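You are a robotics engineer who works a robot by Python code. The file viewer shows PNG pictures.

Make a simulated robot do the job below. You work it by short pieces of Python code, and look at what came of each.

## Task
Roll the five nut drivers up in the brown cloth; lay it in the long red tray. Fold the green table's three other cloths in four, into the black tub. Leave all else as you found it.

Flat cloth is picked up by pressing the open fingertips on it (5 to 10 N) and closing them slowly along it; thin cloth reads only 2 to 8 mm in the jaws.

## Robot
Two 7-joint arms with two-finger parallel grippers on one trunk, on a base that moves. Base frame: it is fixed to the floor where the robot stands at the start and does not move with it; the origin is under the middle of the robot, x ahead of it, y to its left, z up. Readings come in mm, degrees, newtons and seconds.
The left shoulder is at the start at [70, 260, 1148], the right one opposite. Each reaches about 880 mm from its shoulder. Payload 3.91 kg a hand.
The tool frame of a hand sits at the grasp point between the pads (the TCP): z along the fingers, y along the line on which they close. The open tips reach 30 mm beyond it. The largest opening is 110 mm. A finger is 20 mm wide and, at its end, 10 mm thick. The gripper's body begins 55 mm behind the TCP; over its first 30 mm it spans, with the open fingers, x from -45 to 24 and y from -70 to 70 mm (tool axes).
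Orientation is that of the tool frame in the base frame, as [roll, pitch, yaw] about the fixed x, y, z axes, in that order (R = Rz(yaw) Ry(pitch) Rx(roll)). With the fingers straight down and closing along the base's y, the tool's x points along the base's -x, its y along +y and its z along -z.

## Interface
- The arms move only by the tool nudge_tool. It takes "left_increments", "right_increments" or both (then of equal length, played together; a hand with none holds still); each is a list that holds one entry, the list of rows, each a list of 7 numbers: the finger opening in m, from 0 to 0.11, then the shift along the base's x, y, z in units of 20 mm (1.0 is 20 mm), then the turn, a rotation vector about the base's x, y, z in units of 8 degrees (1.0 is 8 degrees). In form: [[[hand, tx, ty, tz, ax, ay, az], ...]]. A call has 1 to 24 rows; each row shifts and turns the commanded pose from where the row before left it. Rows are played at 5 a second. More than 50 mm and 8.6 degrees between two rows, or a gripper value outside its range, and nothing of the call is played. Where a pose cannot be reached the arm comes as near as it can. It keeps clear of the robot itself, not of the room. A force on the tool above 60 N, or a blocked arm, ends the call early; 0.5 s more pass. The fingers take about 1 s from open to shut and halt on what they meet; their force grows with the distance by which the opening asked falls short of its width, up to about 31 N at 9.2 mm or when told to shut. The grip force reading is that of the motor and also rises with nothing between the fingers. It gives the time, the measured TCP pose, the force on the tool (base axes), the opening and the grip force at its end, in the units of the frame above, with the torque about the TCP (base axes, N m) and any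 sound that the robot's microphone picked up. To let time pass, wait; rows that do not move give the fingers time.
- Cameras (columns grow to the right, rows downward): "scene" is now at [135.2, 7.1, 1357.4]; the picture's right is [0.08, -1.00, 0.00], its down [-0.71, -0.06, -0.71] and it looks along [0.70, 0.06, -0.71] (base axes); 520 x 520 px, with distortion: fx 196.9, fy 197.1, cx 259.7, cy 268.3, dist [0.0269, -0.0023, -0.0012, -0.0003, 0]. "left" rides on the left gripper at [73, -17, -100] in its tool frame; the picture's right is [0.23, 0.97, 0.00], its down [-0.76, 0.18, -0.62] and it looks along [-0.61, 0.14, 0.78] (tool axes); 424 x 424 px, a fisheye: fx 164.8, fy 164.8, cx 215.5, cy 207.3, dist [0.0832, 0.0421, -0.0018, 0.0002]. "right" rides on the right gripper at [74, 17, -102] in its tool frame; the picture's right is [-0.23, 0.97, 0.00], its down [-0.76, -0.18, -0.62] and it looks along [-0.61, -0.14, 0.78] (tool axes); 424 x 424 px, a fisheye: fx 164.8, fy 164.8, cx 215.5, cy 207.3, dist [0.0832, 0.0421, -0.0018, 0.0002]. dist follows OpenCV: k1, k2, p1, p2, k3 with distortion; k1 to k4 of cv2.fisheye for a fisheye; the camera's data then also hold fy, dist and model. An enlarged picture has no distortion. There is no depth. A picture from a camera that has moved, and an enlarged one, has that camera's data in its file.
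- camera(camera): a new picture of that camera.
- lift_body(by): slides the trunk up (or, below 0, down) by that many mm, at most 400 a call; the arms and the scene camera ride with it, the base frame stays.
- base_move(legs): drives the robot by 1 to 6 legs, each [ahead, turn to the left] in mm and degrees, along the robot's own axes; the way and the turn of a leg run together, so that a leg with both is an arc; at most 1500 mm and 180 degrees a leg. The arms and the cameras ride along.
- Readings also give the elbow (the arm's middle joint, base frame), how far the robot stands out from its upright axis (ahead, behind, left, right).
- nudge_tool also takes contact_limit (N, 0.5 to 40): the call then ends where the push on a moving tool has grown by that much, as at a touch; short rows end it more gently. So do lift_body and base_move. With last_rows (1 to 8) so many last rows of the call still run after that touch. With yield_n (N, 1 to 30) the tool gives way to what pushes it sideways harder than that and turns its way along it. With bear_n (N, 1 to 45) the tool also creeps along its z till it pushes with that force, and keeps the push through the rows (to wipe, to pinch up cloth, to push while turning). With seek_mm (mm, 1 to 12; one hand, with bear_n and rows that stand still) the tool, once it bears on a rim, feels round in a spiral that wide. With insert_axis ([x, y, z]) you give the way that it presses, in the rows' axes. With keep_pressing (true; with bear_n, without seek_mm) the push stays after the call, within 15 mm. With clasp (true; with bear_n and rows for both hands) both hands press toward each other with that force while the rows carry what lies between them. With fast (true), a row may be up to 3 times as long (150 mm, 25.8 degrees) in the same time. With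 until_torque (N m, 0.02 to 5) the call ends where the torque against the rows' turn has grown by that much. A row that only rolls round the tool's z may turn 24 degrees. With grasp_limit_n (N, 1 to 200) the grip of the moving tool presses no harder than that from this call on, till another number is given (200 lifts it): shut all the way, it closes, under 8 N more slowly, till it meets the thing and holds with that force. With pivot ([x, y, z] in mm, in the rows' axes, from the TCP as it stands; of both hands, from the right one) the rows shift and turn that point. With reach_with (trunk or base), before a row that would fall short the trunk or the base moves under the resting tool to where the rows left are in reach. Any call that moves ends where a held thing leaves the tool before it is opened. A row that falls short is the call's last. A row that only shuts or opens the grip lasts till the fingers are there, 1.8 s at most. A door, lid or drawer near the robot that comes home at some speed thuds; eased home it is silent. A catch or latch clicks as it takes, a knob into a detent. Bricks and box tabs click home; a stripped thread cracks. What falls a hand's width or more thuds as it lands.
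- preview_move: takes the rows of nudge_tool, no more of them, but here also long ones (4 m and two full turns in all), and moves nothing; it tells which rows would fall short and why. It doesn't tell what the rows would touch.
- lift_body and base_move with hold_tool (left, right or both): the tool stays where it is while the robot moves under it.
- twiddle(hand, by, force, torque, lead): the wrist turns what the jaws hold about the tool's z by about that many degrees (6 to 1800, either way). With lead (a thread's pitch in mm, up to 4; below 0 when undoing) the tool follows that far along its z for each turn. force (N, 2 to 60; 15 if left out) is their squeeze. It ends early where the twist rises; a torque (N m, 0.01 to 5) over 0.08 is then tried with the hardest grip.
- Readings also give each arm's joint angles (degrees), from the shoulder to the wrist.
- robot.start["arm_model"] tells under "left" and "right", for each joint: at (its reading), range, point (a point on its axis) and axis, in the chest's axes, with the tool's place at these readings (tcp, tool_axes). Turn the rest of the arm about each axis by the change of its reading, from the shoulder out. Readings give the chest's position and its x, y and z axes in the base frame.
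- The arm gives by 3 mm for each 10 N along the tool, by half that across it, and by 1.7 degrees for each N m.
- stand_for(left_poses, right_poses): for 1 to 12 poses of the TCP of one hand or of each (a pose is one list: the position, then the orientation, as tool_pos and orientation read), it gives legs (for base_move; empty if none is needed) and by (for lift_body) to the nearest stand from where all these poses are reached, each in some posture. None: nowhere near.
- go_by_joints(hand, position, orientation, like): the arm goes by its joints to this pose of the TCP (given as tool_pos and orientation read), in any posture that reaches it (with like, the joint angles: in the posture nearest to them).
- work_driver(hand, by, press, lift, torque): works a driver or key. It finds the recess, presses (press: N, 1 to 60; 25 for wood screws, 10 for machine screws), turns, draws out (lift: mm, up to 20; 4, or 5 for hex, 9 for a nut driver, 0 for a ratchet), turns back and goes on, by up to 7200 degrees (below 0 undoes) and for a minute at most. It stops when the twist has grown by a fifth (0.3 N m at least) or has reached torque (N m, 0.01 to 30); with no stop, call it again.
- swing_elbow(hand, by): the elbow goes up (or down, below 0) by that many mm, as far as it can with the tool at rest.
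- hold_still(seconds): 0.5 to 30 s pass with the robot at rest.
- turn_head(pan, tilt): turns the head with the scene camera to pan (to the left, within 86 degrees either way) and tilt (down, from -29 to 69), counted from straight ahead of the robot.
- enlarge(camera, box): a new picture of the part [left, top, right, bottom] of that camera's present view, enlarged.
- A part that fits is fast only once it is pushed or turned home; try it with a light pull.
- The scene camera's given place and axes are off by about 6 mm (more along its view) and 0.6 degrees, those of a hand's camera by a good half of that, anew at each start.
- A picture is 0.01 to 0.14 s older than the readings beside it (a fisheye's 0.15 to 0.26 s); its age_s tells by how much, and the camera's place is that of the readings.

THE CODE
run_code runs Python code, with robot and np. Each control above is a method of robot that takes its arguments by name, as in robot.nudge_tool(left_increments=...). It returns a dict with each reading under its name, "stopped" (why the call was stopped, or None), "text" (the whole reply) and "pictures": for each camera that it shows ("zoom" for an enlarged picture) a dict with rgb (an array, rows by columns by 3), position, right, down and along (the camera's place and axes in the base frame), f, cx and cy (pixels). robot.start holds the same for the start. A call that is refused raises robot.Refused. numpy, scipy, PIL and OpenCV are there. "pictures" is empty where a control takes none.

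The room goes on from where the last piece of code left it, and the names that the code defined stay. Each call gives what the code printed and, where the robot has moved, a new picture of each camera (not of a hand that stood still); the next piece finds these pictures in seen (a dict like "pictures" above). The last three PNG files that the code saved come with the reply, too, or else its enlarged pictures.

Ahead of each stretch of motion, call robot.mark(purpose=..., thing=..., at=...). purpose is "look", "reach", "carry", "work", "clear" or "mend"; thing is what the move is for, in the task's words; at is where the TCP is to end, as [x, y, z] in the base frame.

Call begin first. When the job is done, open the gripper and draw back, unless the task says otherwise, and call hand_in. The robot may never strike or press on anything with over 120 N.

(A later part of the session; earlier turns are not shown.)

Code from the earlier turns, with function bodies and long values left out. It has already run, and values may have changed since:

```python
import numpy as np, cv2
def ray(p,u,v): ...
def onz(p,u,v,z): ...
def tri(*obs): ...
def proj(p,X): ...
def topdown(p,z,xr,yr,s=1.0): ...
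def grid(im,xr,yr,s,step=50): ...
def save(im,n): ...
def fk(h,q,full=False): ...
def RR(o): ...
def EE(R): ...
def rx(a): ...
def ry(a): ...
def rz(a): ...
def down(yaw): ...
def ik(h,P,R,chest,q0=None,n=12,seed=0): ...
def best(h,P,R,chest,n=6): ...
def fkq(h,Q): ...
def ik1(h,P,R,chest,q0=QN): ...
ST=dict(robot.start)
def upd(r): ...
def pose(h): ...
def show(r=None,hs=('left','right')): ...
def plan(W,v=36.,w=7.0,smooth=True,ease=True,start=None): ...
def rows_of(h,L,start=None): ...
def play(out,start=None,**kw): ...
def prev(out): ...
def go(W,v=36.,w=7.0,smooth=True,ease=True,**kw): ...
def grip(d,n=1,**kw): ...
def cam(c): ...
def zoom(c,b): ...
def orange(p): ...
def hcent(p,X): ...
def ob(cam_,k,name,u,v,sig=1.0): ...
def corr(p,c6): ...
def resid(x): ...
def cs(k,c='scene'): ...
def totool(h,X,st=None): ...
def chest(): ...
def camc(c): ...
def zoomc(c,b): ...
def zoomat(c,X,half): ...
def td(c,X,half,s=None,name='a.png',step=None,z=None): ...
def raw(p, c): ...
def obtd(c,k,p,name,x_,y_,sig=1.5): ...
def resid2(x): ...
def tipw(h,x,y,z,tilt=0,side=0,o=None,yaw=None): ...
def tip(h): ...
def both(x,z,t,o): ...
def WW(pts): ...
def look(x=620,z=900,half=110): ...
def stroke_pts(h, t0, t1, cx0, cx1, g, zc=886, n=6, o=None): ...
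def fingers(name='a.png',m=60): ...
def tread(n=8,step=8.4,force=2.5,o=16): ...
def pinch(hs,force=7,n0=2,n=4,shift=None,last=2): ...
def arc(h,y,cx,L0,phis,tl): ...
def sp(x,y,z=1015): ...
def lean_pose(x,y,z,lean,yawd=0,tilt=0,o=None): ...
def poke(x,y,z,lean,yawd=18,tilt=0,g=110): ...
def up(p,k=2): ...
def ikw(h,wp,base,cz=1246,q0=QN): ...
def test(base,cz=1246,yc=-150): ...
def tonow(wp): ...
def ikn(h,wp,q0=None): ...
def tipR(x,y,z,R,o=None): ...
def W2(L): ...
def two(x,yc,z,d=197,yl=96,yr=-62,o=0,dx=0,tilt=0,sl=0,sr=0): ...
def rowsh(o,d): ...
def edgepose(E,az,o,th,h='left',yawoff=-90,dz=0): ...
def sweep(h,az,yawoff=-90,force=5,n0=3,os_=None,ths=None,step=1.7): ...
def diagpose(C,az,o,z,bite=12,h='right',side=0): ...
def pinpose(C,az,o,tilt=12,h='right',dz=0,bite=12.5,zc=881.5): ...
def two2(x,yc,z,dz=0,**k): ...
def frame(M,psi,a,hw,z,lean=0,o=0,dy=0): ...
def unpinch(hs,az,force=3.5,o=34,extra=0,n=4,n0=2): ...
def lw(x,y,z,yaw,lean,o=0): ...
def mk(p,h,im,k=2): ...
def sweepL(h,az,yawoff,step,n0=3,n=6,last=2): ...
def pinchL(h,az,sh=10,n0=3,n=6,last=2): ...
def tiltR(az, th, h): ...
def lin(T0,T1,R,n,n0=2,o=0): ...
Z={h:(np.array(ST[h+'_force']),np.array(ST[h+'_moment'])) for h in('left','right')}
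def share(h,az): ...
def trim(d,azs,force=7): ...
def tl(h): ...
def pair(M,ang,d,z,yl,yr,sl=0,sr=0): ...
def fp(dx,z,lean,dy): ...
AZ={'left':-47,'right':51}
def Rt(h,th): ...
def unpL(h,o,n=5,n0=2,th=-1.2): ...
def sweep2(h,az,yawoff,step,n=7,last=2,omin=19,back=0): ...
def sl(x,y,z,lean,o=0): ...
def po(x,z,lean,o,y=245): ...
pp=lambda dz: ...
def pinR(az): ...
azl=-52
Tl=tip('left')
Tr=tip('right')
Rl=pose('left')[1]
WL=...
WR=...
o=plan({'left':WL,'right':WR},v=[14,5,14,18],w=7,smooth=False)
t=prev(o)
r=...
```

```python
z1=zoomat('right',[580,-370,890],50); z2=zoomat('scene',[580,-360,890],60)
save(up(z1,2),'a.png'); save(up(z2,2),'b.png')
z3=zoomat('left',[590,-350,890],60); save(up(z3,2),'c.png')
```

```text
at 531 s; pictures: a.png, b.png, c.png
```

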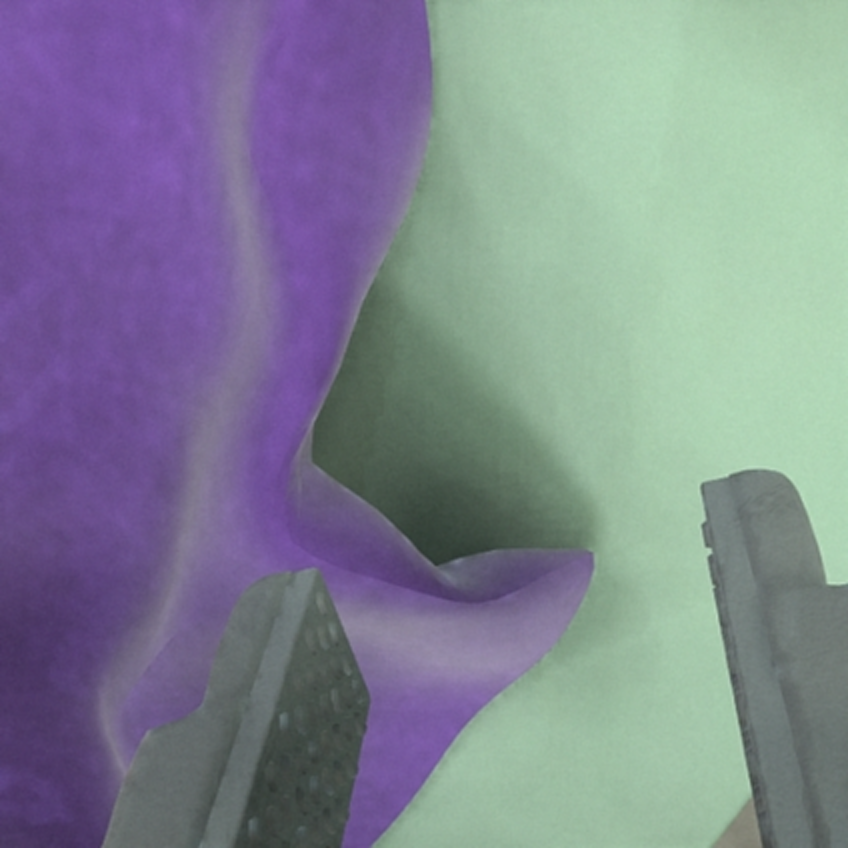

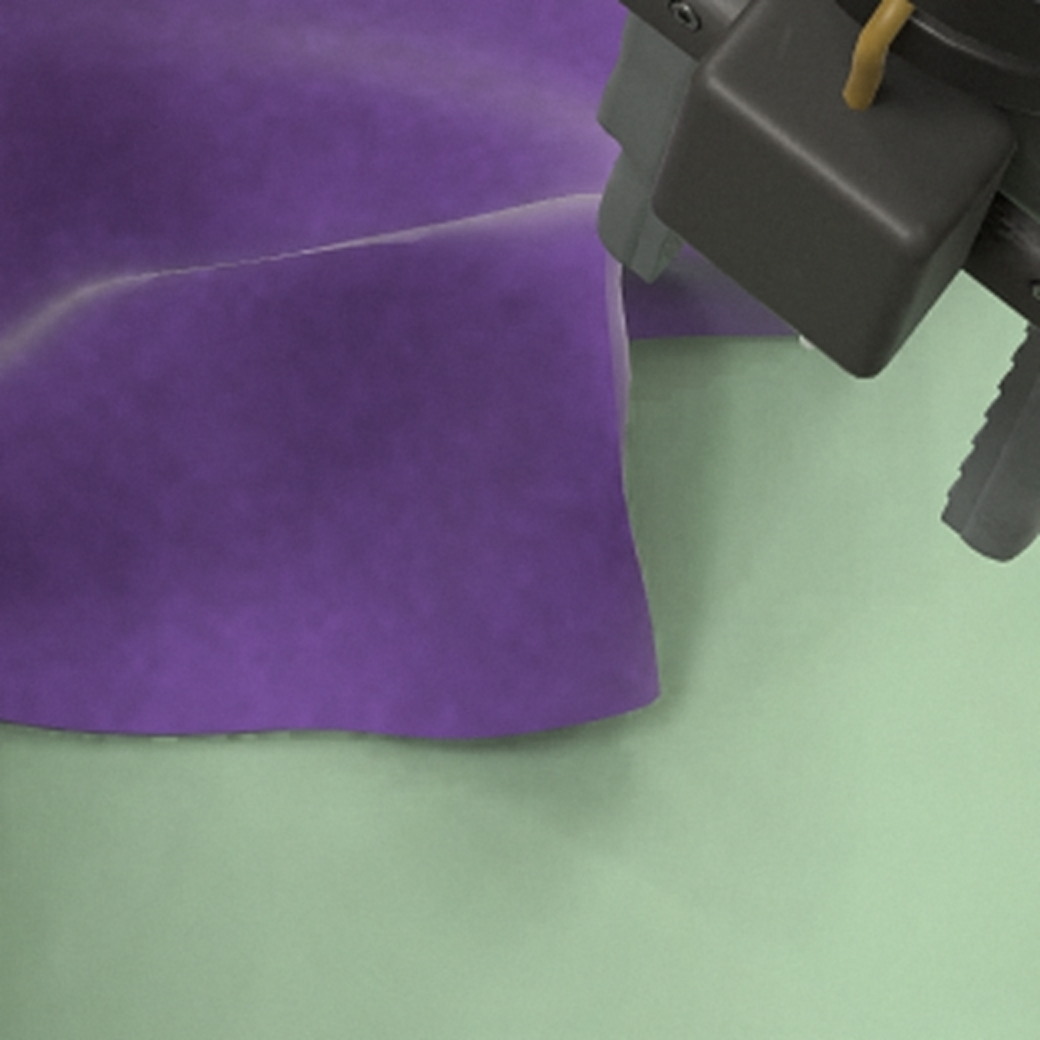

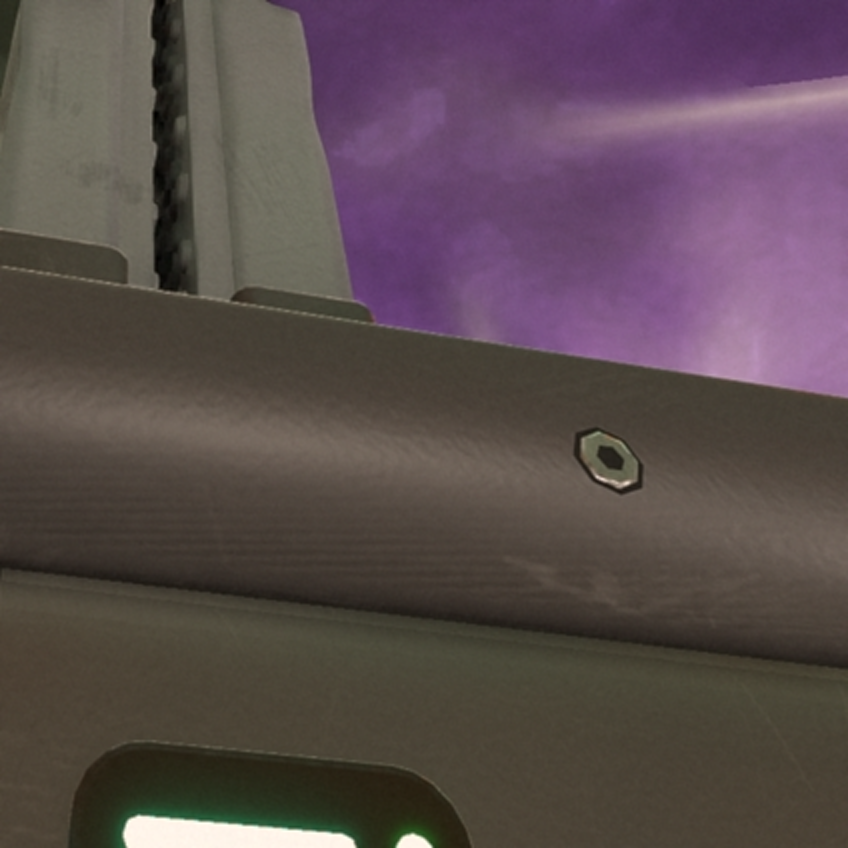

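```python
robot.mark(purpose='mend',thing='purple cloth',at=[533,-378,912])
o=plan({'right':[tipR(640,-388,935,down(-55),45),tipR(668,-385,900,down(-58),45),tipR(668,-385,883,down(-58),45)]},v=[28,24,10]); t=prev(o); print(t)
r=play(o); show(r,['right'])
Tl=tip('left'); Tr=tip('right')
n=9; s=np.r_[0,0,(1-np.cos(np.pi*(np.arange(n)+1)/n))/2]
LL=[tipR(Tl[0]-102*a,Tl[1],Tl[2],down(38-10*a),0) for a in s]; LR=[tipR(Tr[0]-133*a,Tr[1]+6*a,Tr[2],down(-58-10*a),45) for a in s]
o={'left':LL,'right':LR}; t=prev(o); print(t)
if t.startswith('every'):
    r=play(o,bear_n=4); show(r,['left','right']); print(tip('left'),tip('right'))
    z2=zoomat('scene',[520,-340,870],130); save(up(z2,2),'b.png')
    z1=zoomat('right',[500,-390,870],90); save(up(z1,2),'a.png')
```

```text
every row is in reach
  right pos [668.5, -385.2, 912.6] ori [-179.8, 0.0, -57.9] F [0.4, 0.2, 0.2] gap 44.4 grip 0.0 q [77, 8, -112, 77, -63, -7, 26]
  | right joints allow a turn about the tool's z of: [150.0, -210.0]
every row is in reach
  left pos [518.2, -218.7, 911.8] ori [180.0, -0.2, 28.1] F [0.0, -0.6, 4.5] gap 2.2 grip 19.7 q [75, 0, -119, 108, -66, -22, 56]
  right pos [536.3, -379.2, 911.4] ori [-179.9, 0.1, -68.0] F [1.7, 0.0, 6.1] gap 44.4 grip 0.0 q [72, 15, -110, 106, -70, -23, 57]
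  | left joints allow a turn about the tool's z of: [240.0, -120.0]
  | right joints allow a turn about the tool's z of: [110.0, -240.0]
[ 518.3 -218.7  881.8] [ 536.3 -379.1  881.4]
at 536 s; pictures: scene, right, left, b.png, a.png
```

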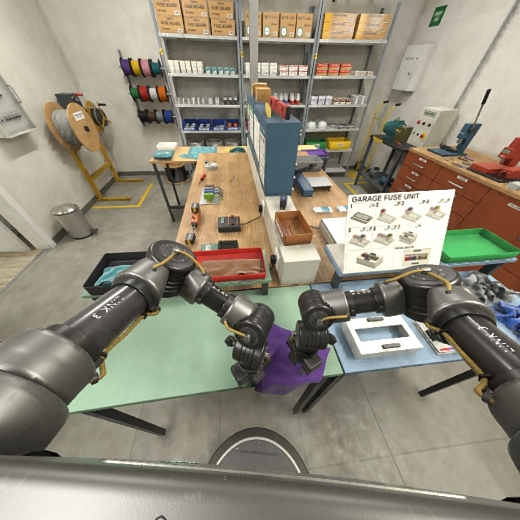

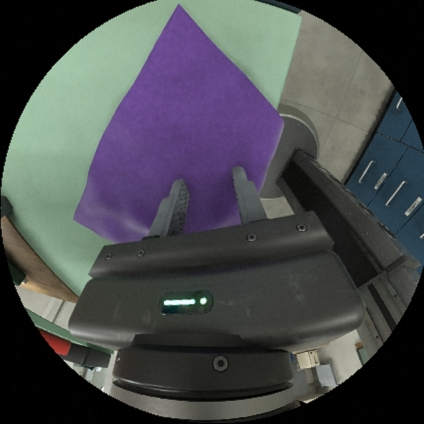

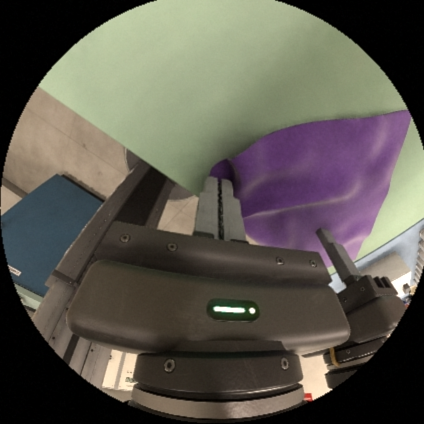

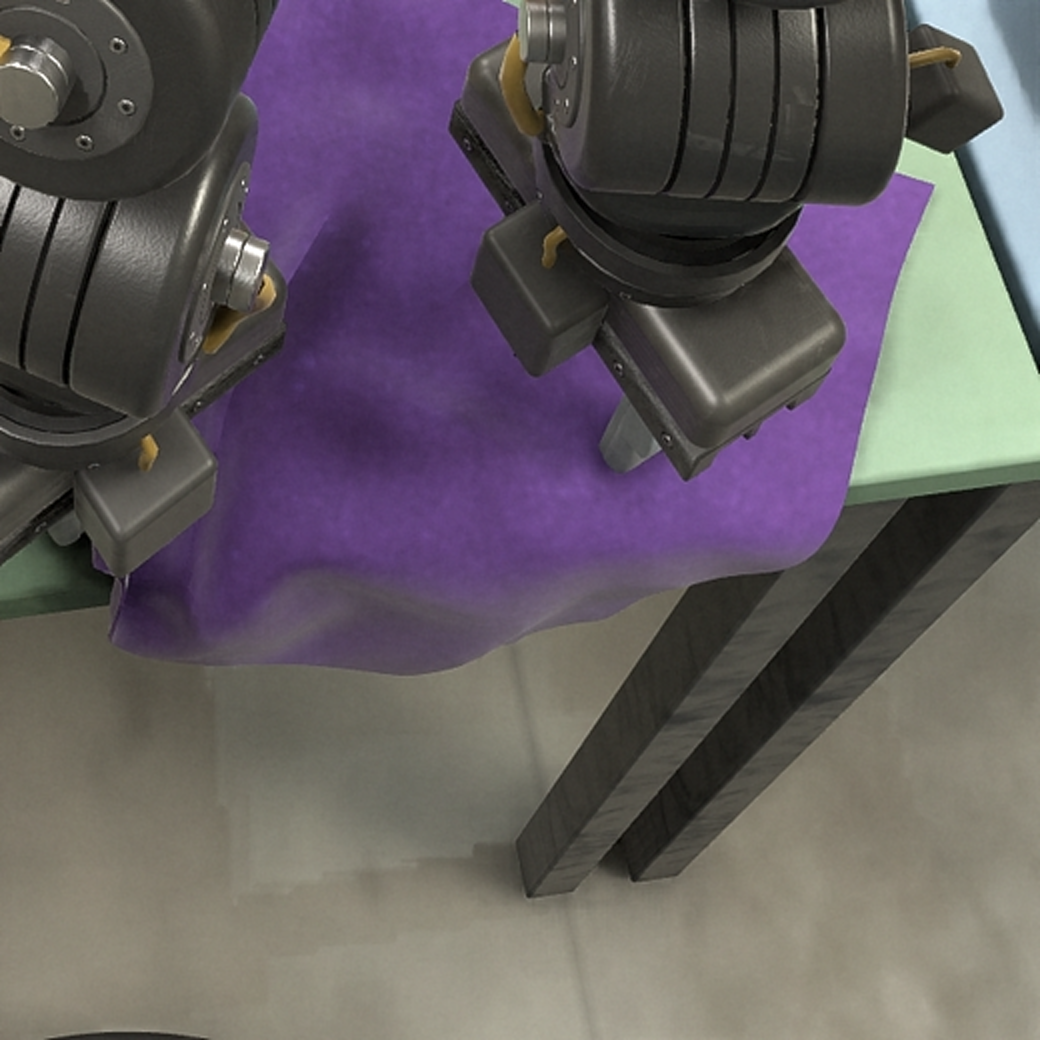

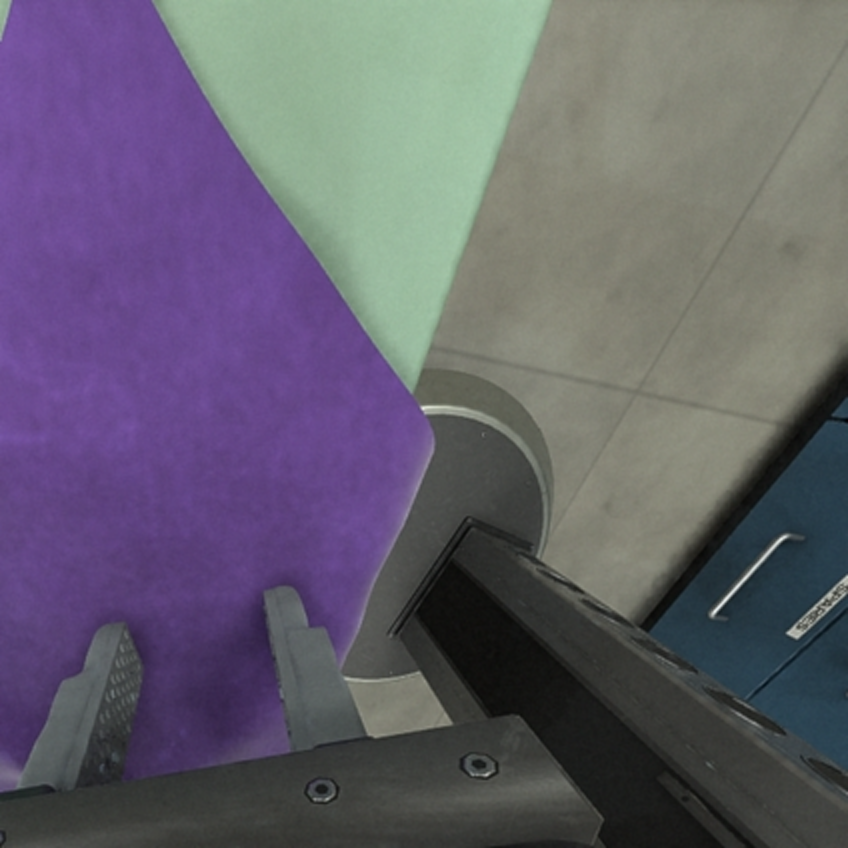

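```python
Tl=tip('left'); Tr=tip('right')
n=11; s=np.r_[0,0,(1-np.cos(np.pi*(np.arange(n)+1)/n))/2]
LL=[];LR=[]
for a in s:
    P=Tl+np.array([90,27,0])*a; Q=P+rz(24*a)@(Tr-Tl)
    LL.append(tipR(*P,down(28+24*a),0)); LR.append(tipR(Q[0],Q[1],Tr[2],down(-68+24*a),45))
o={'left':LL,'right':LR}; t=prev(o); print(t)
if t.startswith('every'):
    robot.mark(purpose='mend',thing='purple cloth',at=[float(a) for a in LR[-1][0]])
    r=play(o,bear_n=4); show(r,['left','right']); print(tip('left'),tip('right'))
    td('scene',[660,-300,882],180,name='b.png',step=20)
```

```text
every row is in reach
  left pos [607.1, -191.8, 912.0] ori [-179.9, 0.2, 52.0] F [-1.2, -0.5, 3.3] gap 2.2 grip 18.9 q [76, 9, -115, 98, -64, -17, 61]
  right pos [688.5, -331.0, 911.4] ori [179.9, 0.2, -44.2] F [-0.5, -0.1, 3.1] gap 44.4 grip 0.0 q [76, -1, -112, 66, -64, -3, 12]
  | left joints allow a turn about the tool's z of: [240.0, -110.0]
  | right joints allow a turn about the tool's z of: [170.0, -200.0]
[ 607.  -191.9  882. ] [ 688.4 -331.   881.4]
at 540 s; pictures: scene, right, left, b.png
```

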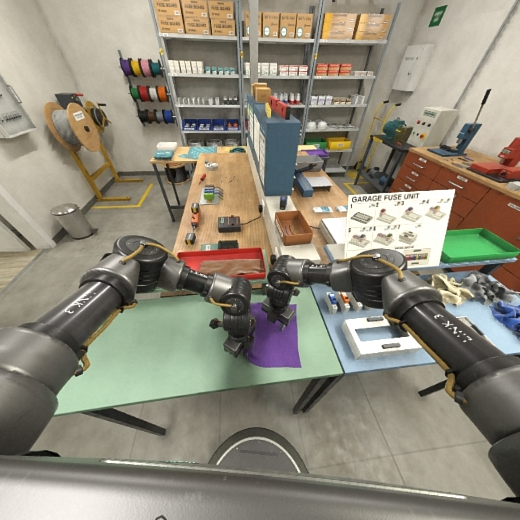

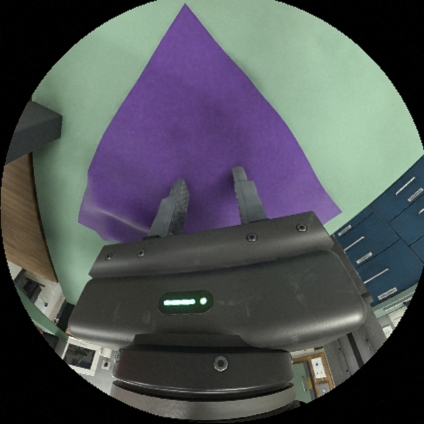

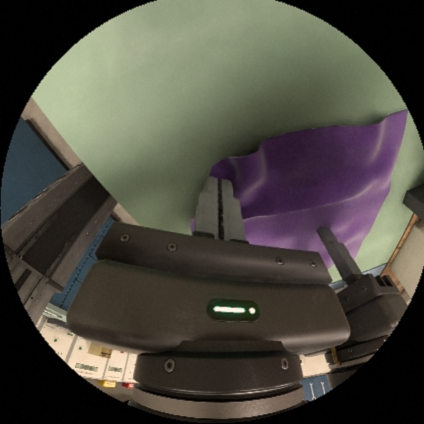

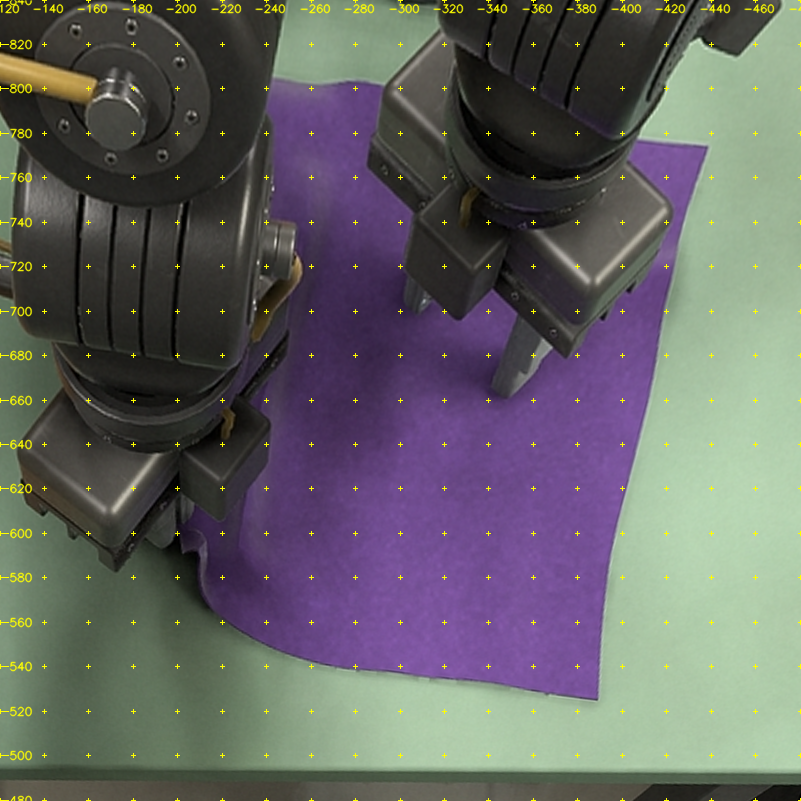

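```python
CR=(525.3,-389.3); azr=40; AZ['right']=azr
Tr=tip('right')
def dp(z,th=-0.25):
    u=rz(azr)@np.array([1.,0,0]); T=np.array([CR[0],CR[1],z])+u*(13.5+22.5); return tipR(*T,tiltR(azr,th,'right'),45)
WR=[tipR(Tr[0]-6,Tr[1]-2,900,down(-45),45),dp(903),dp(884.5)]
o=plan({'right':WR},v=[12,32,10]); t=prev(o); print(t)
robot.mark(purpose='reach',thing='purple cloth',at=[float(a) for a in WR[-1][0]])
r=play(o); show(r,['right'])
Z['right']=(np.array(ST['right_force']),np.array(ST['right_moment']))
r=grip({'right':45},n=3,bear_n=9,keep_pressing=True); show(r,['right'])
print(share('right',azr),tl('right'),tip('right'))
zr=zoomc('right',[155,125,265,235]); save(mk(zr,'right',up(zr,2)),'a.png')
```

```text
every row is in reach
  right pos [553.5, -366.2, 913.0] ori [179.7, 0.0, -49.7] F [0.4, 0.1, 0.2] gap 44.4 grip 0.1 q [73, 12, -111, 102, -69, -20, 38]
  | right joints allow a turn about the tool's z of: [130.0, -220.0]
  right pos [553.3, -366.2, 911.4] ori [179.8, 0.0, -49.6] F [0.2, -0.7, 9.1] gap 44.4 grip 0.1 q [73, 12, -111, 102, -69, -21, 37]
  | right joints allow a turn about the tool's z of: [130.0, -220.0]
(3.2, array([-0.2, -0.8,  8.9])) -0.2 [ 553.2 -366.3  881.4]
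at 543 s; pictures: scene, right, a.png
```

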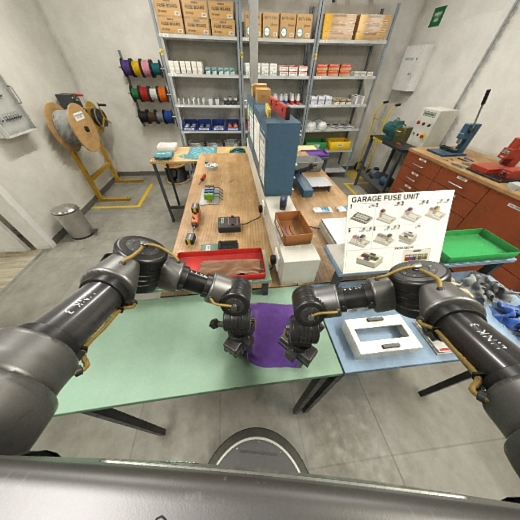

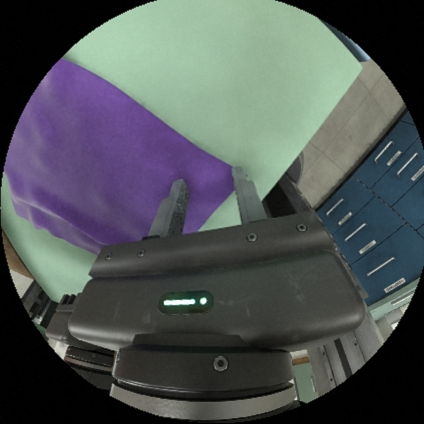

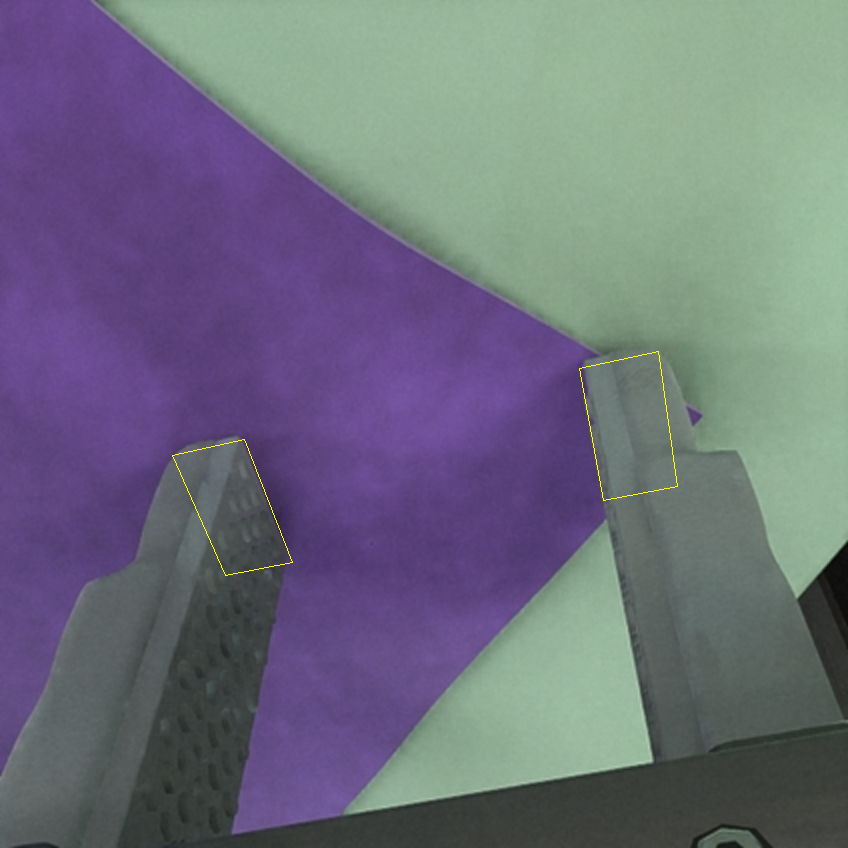

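```python
LRr=pinchL('right',azr,13,n0=0,n=6)
Tl=tip('left'); Rl=pose('left')[1]; u=rz(-103)@np.array([1.,0,0])
LLl=[tipR(*(Tl+u*11*min((i+1)/5,1)),Rl,0) for i in range(len(LRr))]
r=play({'left':LLl,'right':LRr},bear_n=9); show(r,['left','right']); print(tip('left'),tip('right'),np.linalg.norm(tip('left')-tip('right')))
fingers('a.png',60)
```

```text
left pos [605.1, -201.6, 911.8] ori [180.0, 0.0, 52.0] F [0.1, 1.4, 8.3] gap 2.2 grip 20.1 q [76, 8, -114, 97, -65, -16, 61]
  right pos [562.8, -357.9, 911.4] ori [179.7, -0.2, -49.7] F [-1.7, -0.8, 10.2] gap 2.6 grip 11.2 q [73, 10, -110, 99, -69, -20, 36]
  | left joints allow a turn about the tool's z of: [240.0, -110.0]
  | right joints allow a turn about the tool's z of: [140.0, -220.0]
[ 605.1 -201.6  881.8] [ 562.7 -358.1  881.4] 162.11201451803623
at 545 s; pictures: scene, right, left, a.png
```

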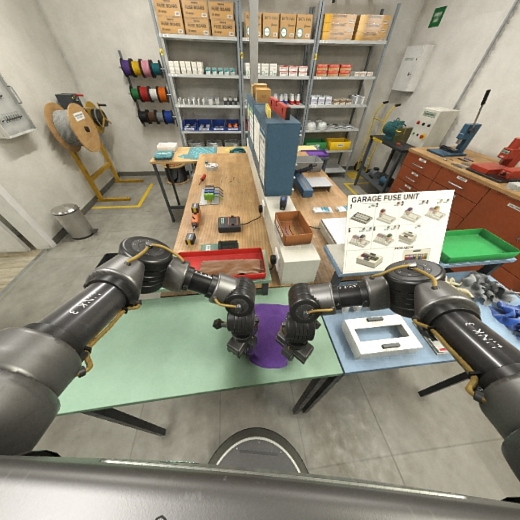

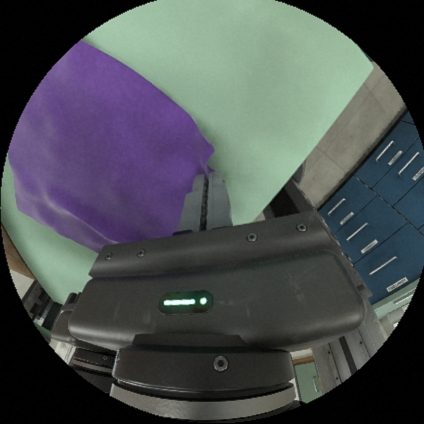

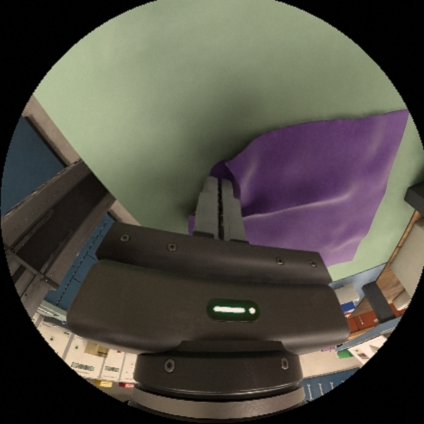

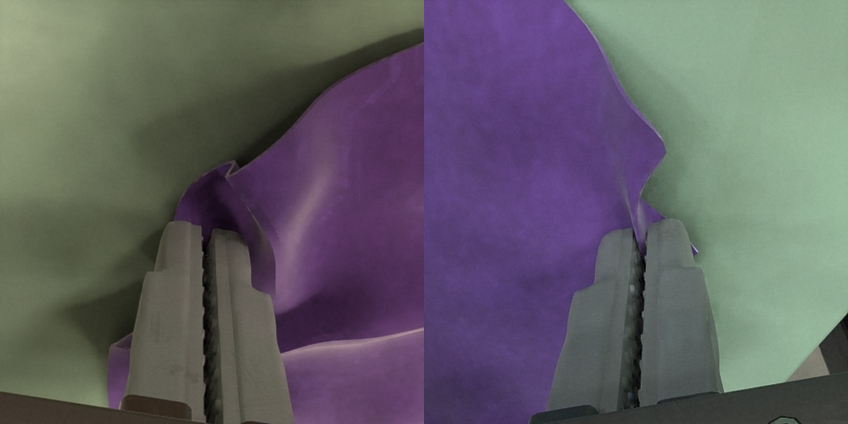

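```python
L=[pair((586,-277),76,161,912,52,-51),pair((600,-230),82,161,1015,56,-56,6,6),two(606,-176,1135,d=161,yl=62,yr=-62,sl=14,sr=15)]
o=plan(W2(L),v=[14,28,30]); t=prev(o); print(len(o['left']),t)
robot.mark(purpose='carry',thing='purple cloth',at=[606,-88,1164])
if t.startswith('every'):
    r=play(o); show(r,['left','right']); print(tip('left'),tip('right'))
    zs=zoomat('scene',[612,-172,1020],170); save(up(zs,2),'a.png')
    zl=zoomc('left',[110,68,330,288]); zr=zoomc('right',[97,64,317,284]); save(np.hstack([up(zl,2),up(zr,2)]),'b.png')
```

```text
12 every row is in reach
  left pos [606.9, -89.1, 1161.7] ori [173.5, 12.5, 61.3] F [-1.0, -0.2, 0.3] gap 2.2 grip 19.3 q [103, 40, -98, 136, -69, 3, 80]
  right pos [607.4, -264.0, 1160.9] ori [-173.2, 13.2, -61.5] F [0.0, 0.4, 0.0] gap 2.6 grip 10.8 q [99, 8, -94, 109, -69, 7, 63]
  | left joints allow a turn about the tool's z of: [250.0, -90.0]
  | right joints allow a turn about the tool's z of: [110.0, -240.0]
[ 606.8  -96.4 1132.6] [ 607.3 -256.3 1131.9]
at 549 s; pictures: scene, right, left, a.png, b.png
```

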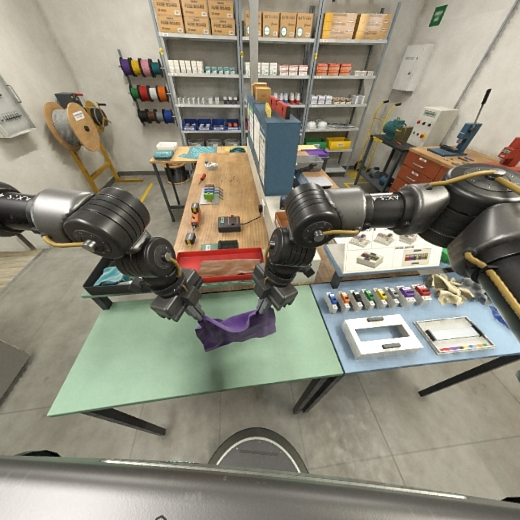

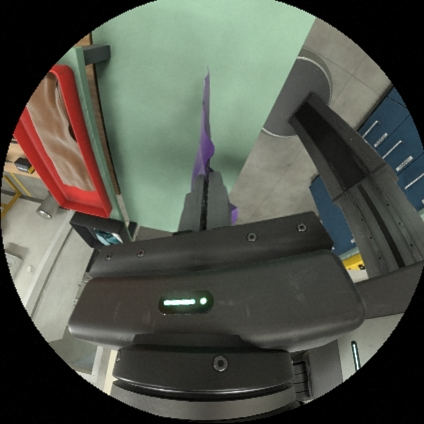

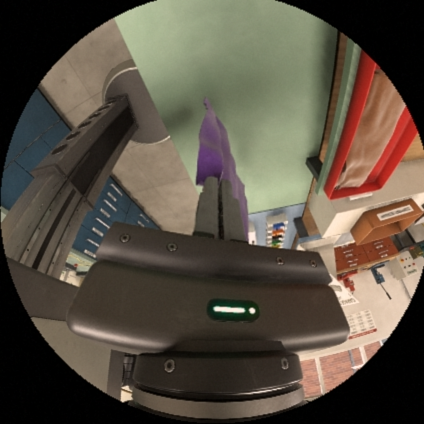

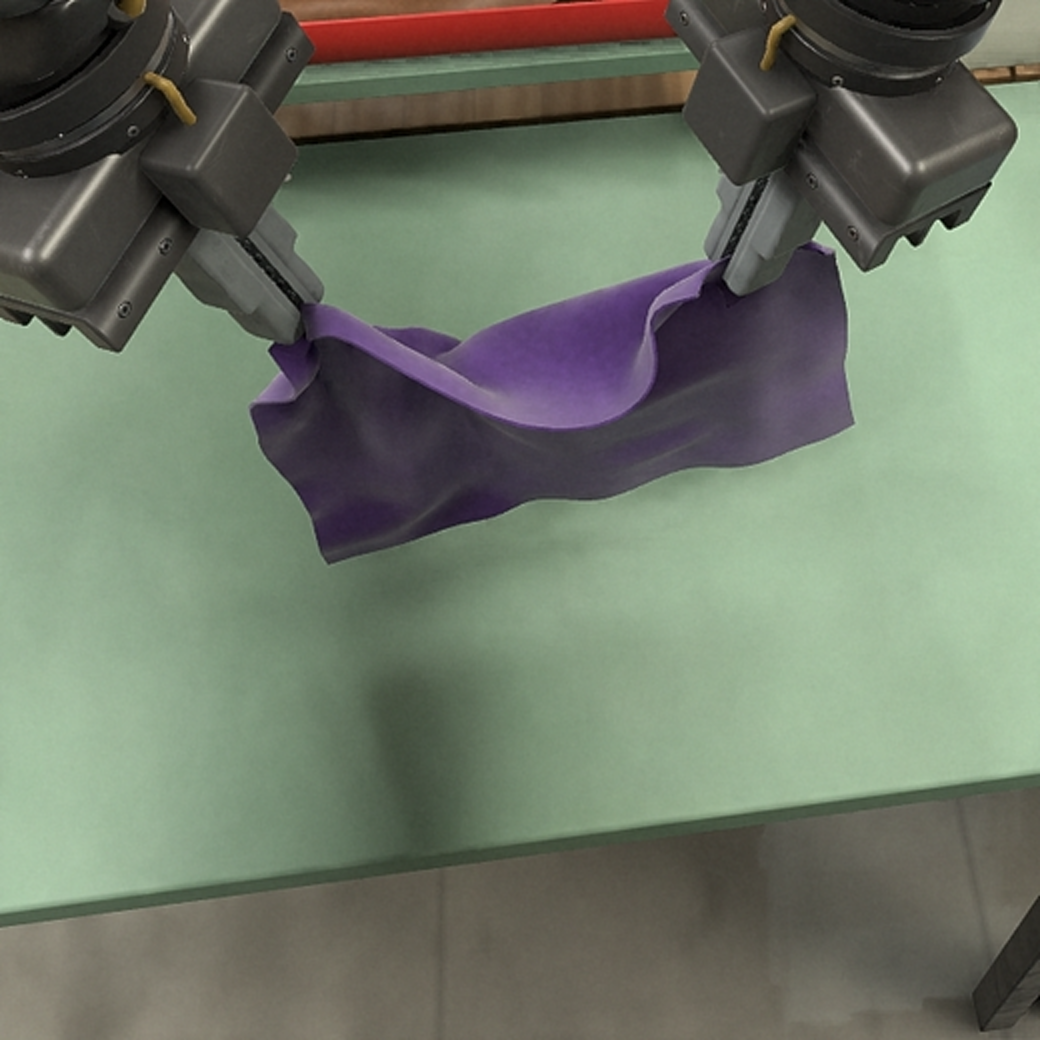

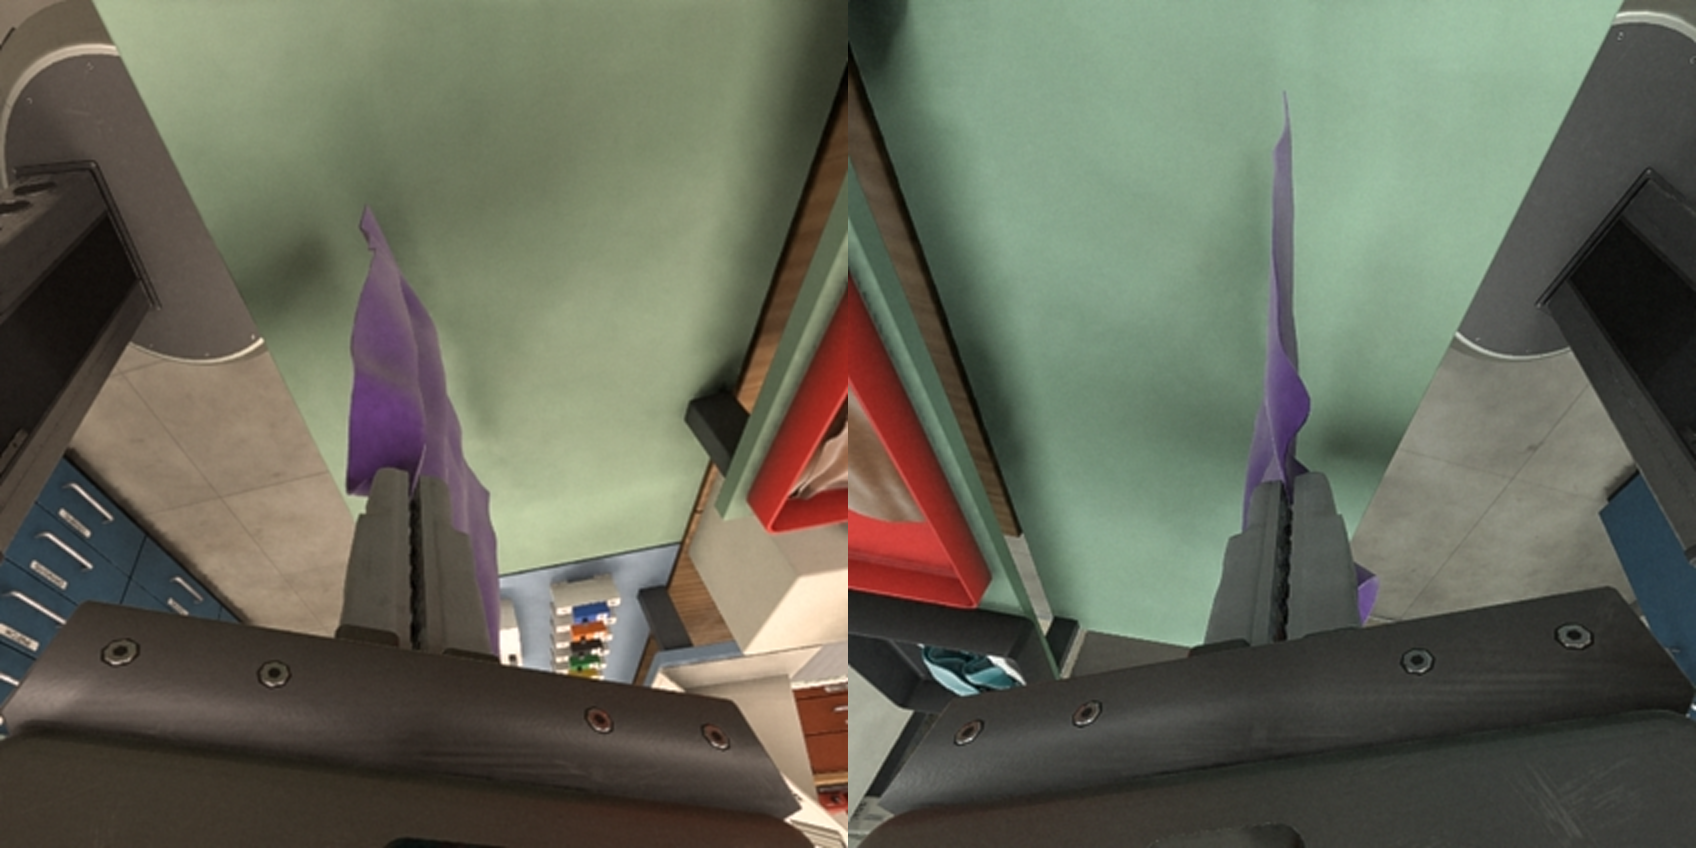

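```python
BL=tri((zl,366/2,205/2),(zs,328/2,564/2)); BR=tri((zr,(1285-848)/2,91/2),(zs,854/2,424/2)); print(BL,BR,np.linalg.norm(BL[0]-BR[0]))
print('BR via left',tri((zl,489/2,492/2),(zs,854/2,424/2)),tri((zl,489/2,492/2),(zr,(1285-848)/2,91/2)))
for x in (590,606): 
    print(x,[ (lambda o_,d_:(o_+d_*(x-o_[0])/d_[0]).round())(*ray(zs,u/2,v/2)).tolist() for u,v in[(310,335),(400,372),(480,410),(560,430),(640,395),(655,315),(720,265)]])
```

```text
(array([603.7, -72.7, 922.3]), [2.3, 2.3]) (array([ 643.2, -321.2,  922.4]), [0.9, 0.9]) 251.6586679311759
BR via left (array([ 645.2, -322.9,  919.1]), [0.9, 0.9]) (array([ 644.7, -320.4,  922.1]), [1.0, 1.0])
590 [[590.0, -109.0, 1141.0], [590.0, -134.0, 1110.0], [590.0, -159.0, 1076.0], [590.0, -187.0, 1053.0], [590.0, -219.0, 1074.0], [590.0, -226.0, 1130.0], [590.0, -249.0, 1157.0]]
606 [[606.0, -103.0, 1114.0], [606.0, -130.0, 1082.0], [606.0, -156.0, 1046.0], [606.0, -186.0, 1022.0], [606.0, -219.0, 1044.0], [606.0, -227.0, 1103.0], [606.0, -251.0, 1132.0]]
at 549 s; pictures: none, as the robot has not moved
```

```python
o=plan(W2([two(604,-178,1128,d=196,yl=62,yr=-62,sl=14,sr=15)]),v=4); print(len(o['left']),prev(o))
robot.mark(purpose='work',thing='purple cloth',at=[604,-73,1157])
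r=play(o,contact_limit=2.5); show(r,['left','right']); print(r['stopped'],tip('left'),tip('right'))
zs=zoomat('scene',[612,-172,1020],170); save(up(zs,2),'a.png')
zl=zoomc('left',[110,68,330,288]); zr=zoomc('right',[97,64,317,284]); save(np.hstack([up(zl,2),up(zr,2)]),'b.png')
```

```text
7 every row is in reach
STOPPED: stopped in row 7 (left hand): the force on the tool changed by as much as was asked; the commanded pose now lies on the row's line, as far along as the tool got
  left pos [604.8, -78.5, 1157.0] ori [173.5, 12.5, 61.3] F [-0.7, -2.0, 0.2] gap 2.2 grip 20.3 q [102, 42, -98, 137, -69, 2, 79]
  right pos [604.8, -277.8, 1157.3] ori [-172.3, 13.4, -61.2] F [0.3, 2.1, 0.1] gap 2.6 grip 11.3 q [98, 11, -94, 111, -68, 6, 62]
  | left joints allow a turn about the tool's z of: [250.0, -90.0]
  | right joints allow a turn about the tool's z of: [110.0, -240.0]
  | stopped in row 7 (left hand): the force on the tool changed by as much as was asked; the commanded pose now lies on the row's line, as far along as the tool got
stopped in row 7 (left hand): the force on the tool changed by as much as was asked; the commanded pose now lies on the row's line, as far along as the tool got [ 604.7  -85.8 1127.9] [ 605.  -269.8 1128.4]
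at 553 s; pictures: scene, right, left, a.png, b.png
```

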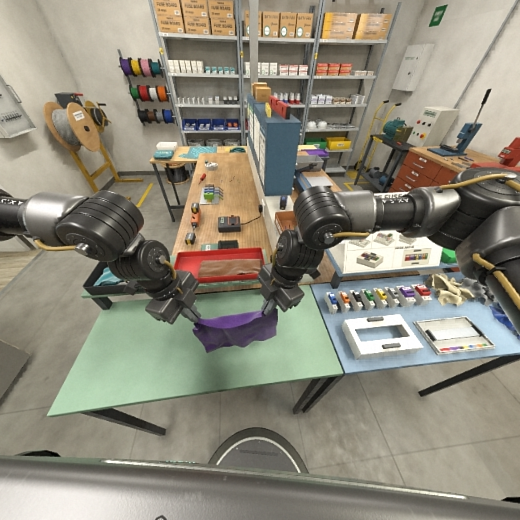

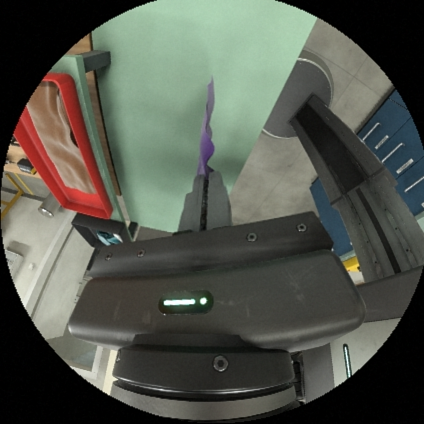

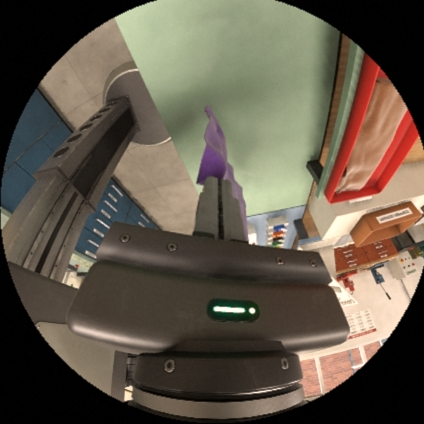

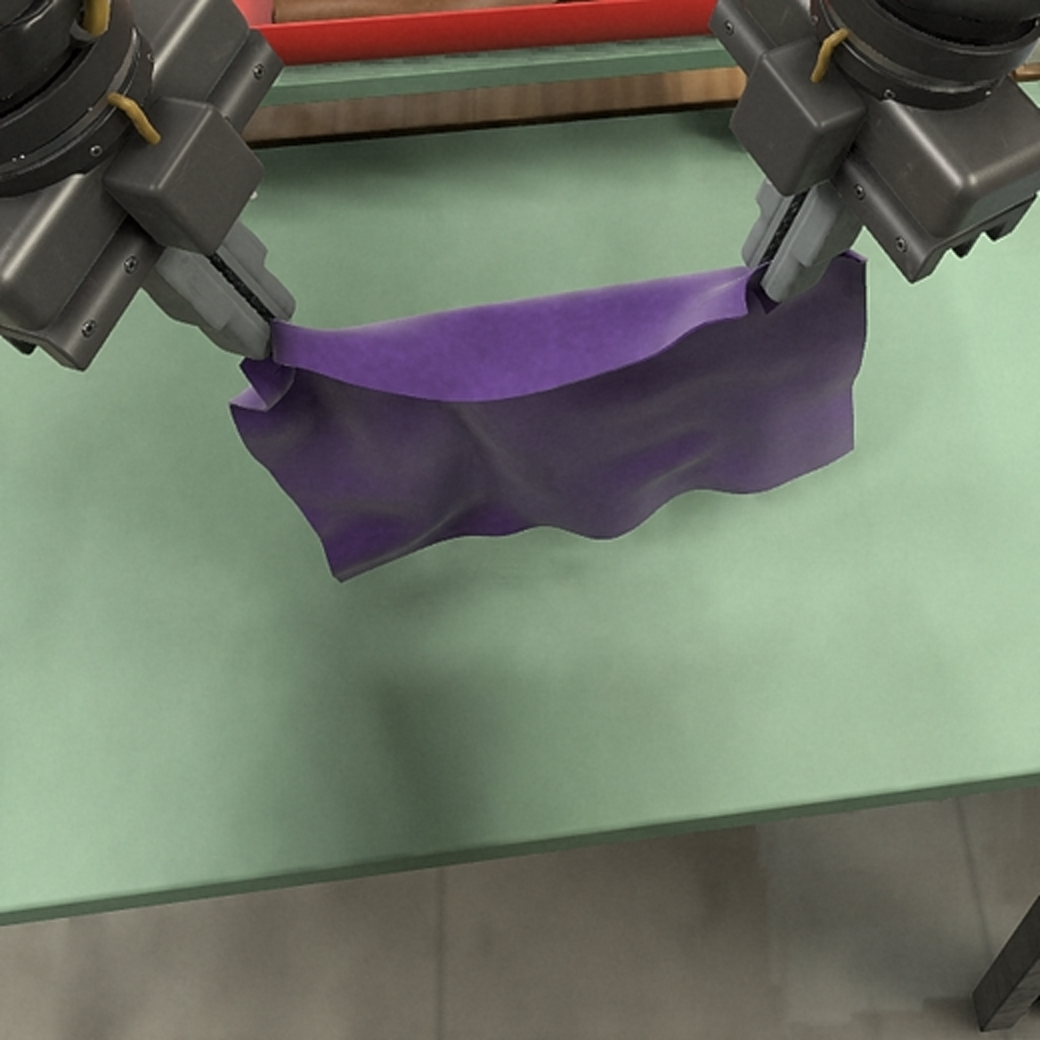

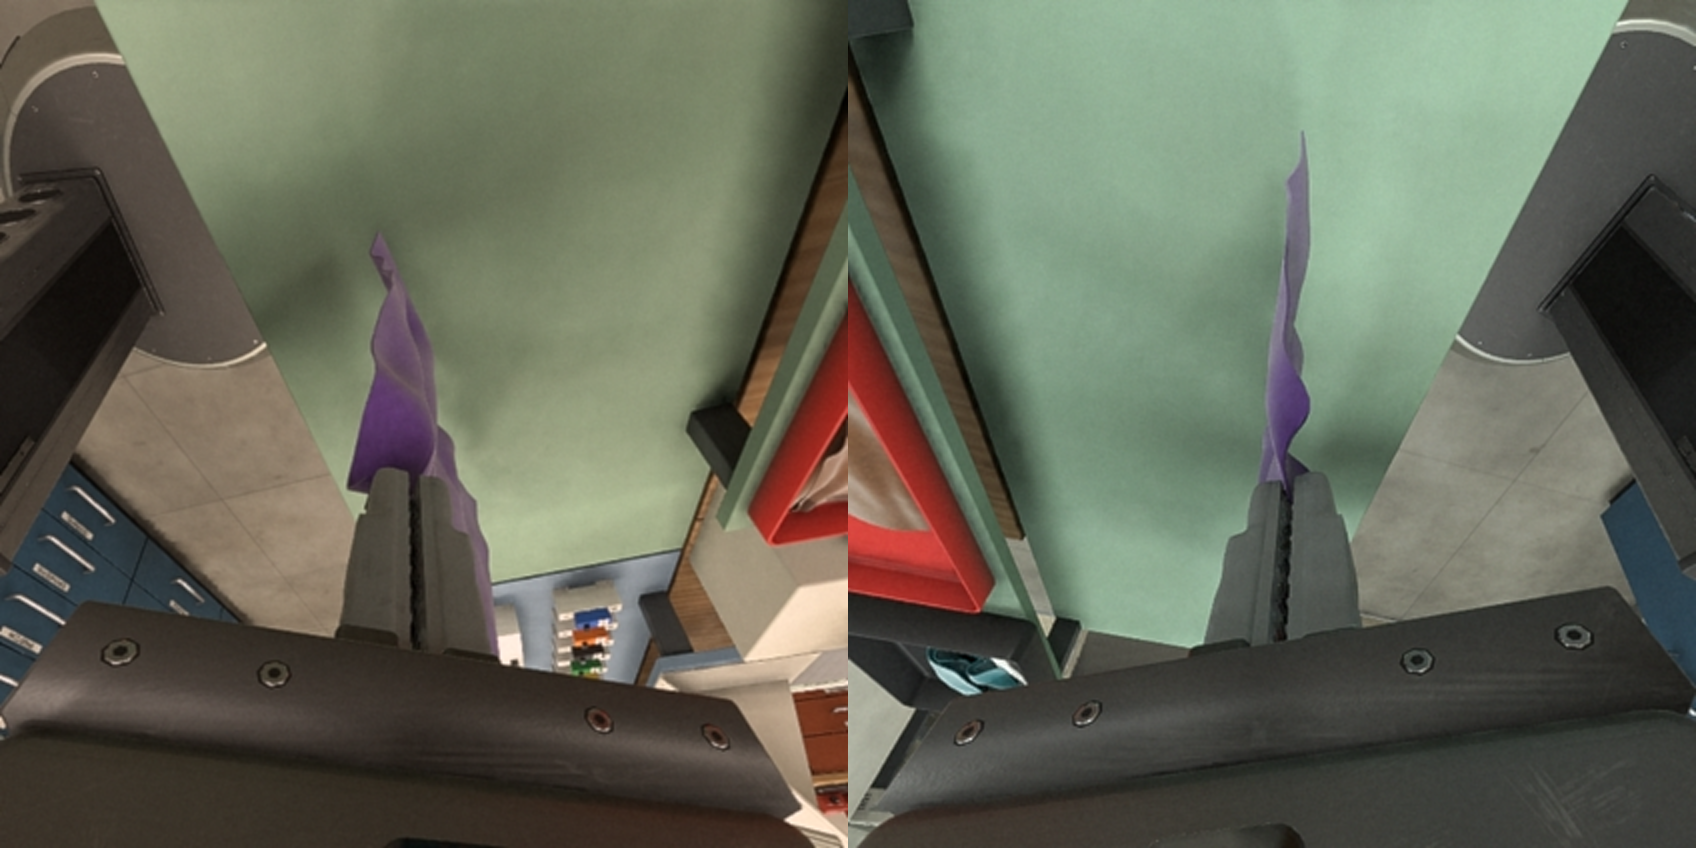

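```python
BL=tri((zl,378/2,233/2),(zs,340/2,581/2)); BR=tri((zr,(1302-848)/2,131/2),(zs,853/2,449/2)); print(BL,BR,np.linalg.norm(BL[0]-BR[0]))
print('left top tip',tri((zl,347/2,489/2),(zs,230/2,404/2)))
print(np.linalg.norm(BL[0]-tip('left')),np.linalg.norm(BR[0]-tip('right')))
```

```text
(array([602.1, -77.6, 910.3]), [0.4, 0.4]) (array([ 632.4, -319.7,  917. ]), [0.0, 0.0]) 244.08664020014047
left top tip (array([ 582.2,  -80.1, 1119.5]), [3.6, 3.6])
217.80808344337726 218.93417246153984
at 553 s; pictures: none, as the robot has not moved
```

```python
kw=dict(d=182,yl=60,yr=-60)
L=[two2(600,-178,1110,dz=-12,sl=13,sr=13,**kw),two2(638,-178,1087,dz=-12,sl=12,sr=12,**kw),two2(688,-178,1042,dz=-10,sl=10,sr=10,dx=2,**kw),two2(734,-178,968,dz=-8,sl=8,sr=8,dx=2,**kw)]
o=plan(W2(L),v=[14,18,20,20]); t=prev(o); print(len(o['left']),t)
robot.mark(purpose='work',thing='purple cloth',at=[736,-83,1002])
if t.startswith('every'):
    r=play(o); show(r,['left','right']); print(tip('left'),tip('right'))
    td('scene',[690,-190,882],170,name='a.png',step=20)
    fingers('b.png',110)
```

```text
14 every row is in reach
  left pos [735.5, -82.3, 1002.4] ori [175.6, 6.9, 59.4] F [-0.7, -0.8, 0.2] gap 2.2 grip 19.0 q [85, 33, -107, 97, -63, -4, 43]
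  right pos [731.6, -273.0, 993.6] ori [-176.1, 6.8, -59.7] F [0.0, 1.0, 0.3] gap 2.6 grip 11.2 q [85, -6, -111, 62, -62, 9, 29]
  | left joints allow a turn about the tool's z of: [230.0, -130.0]
  | right joints allow a turn about the tool's z of: [160.0, -220.0]
[735.7 -86.6 972.7] [ 731.6 -268.9  963.9]
at 557 s; pictures: scene, right, left, a.png, b.png
```

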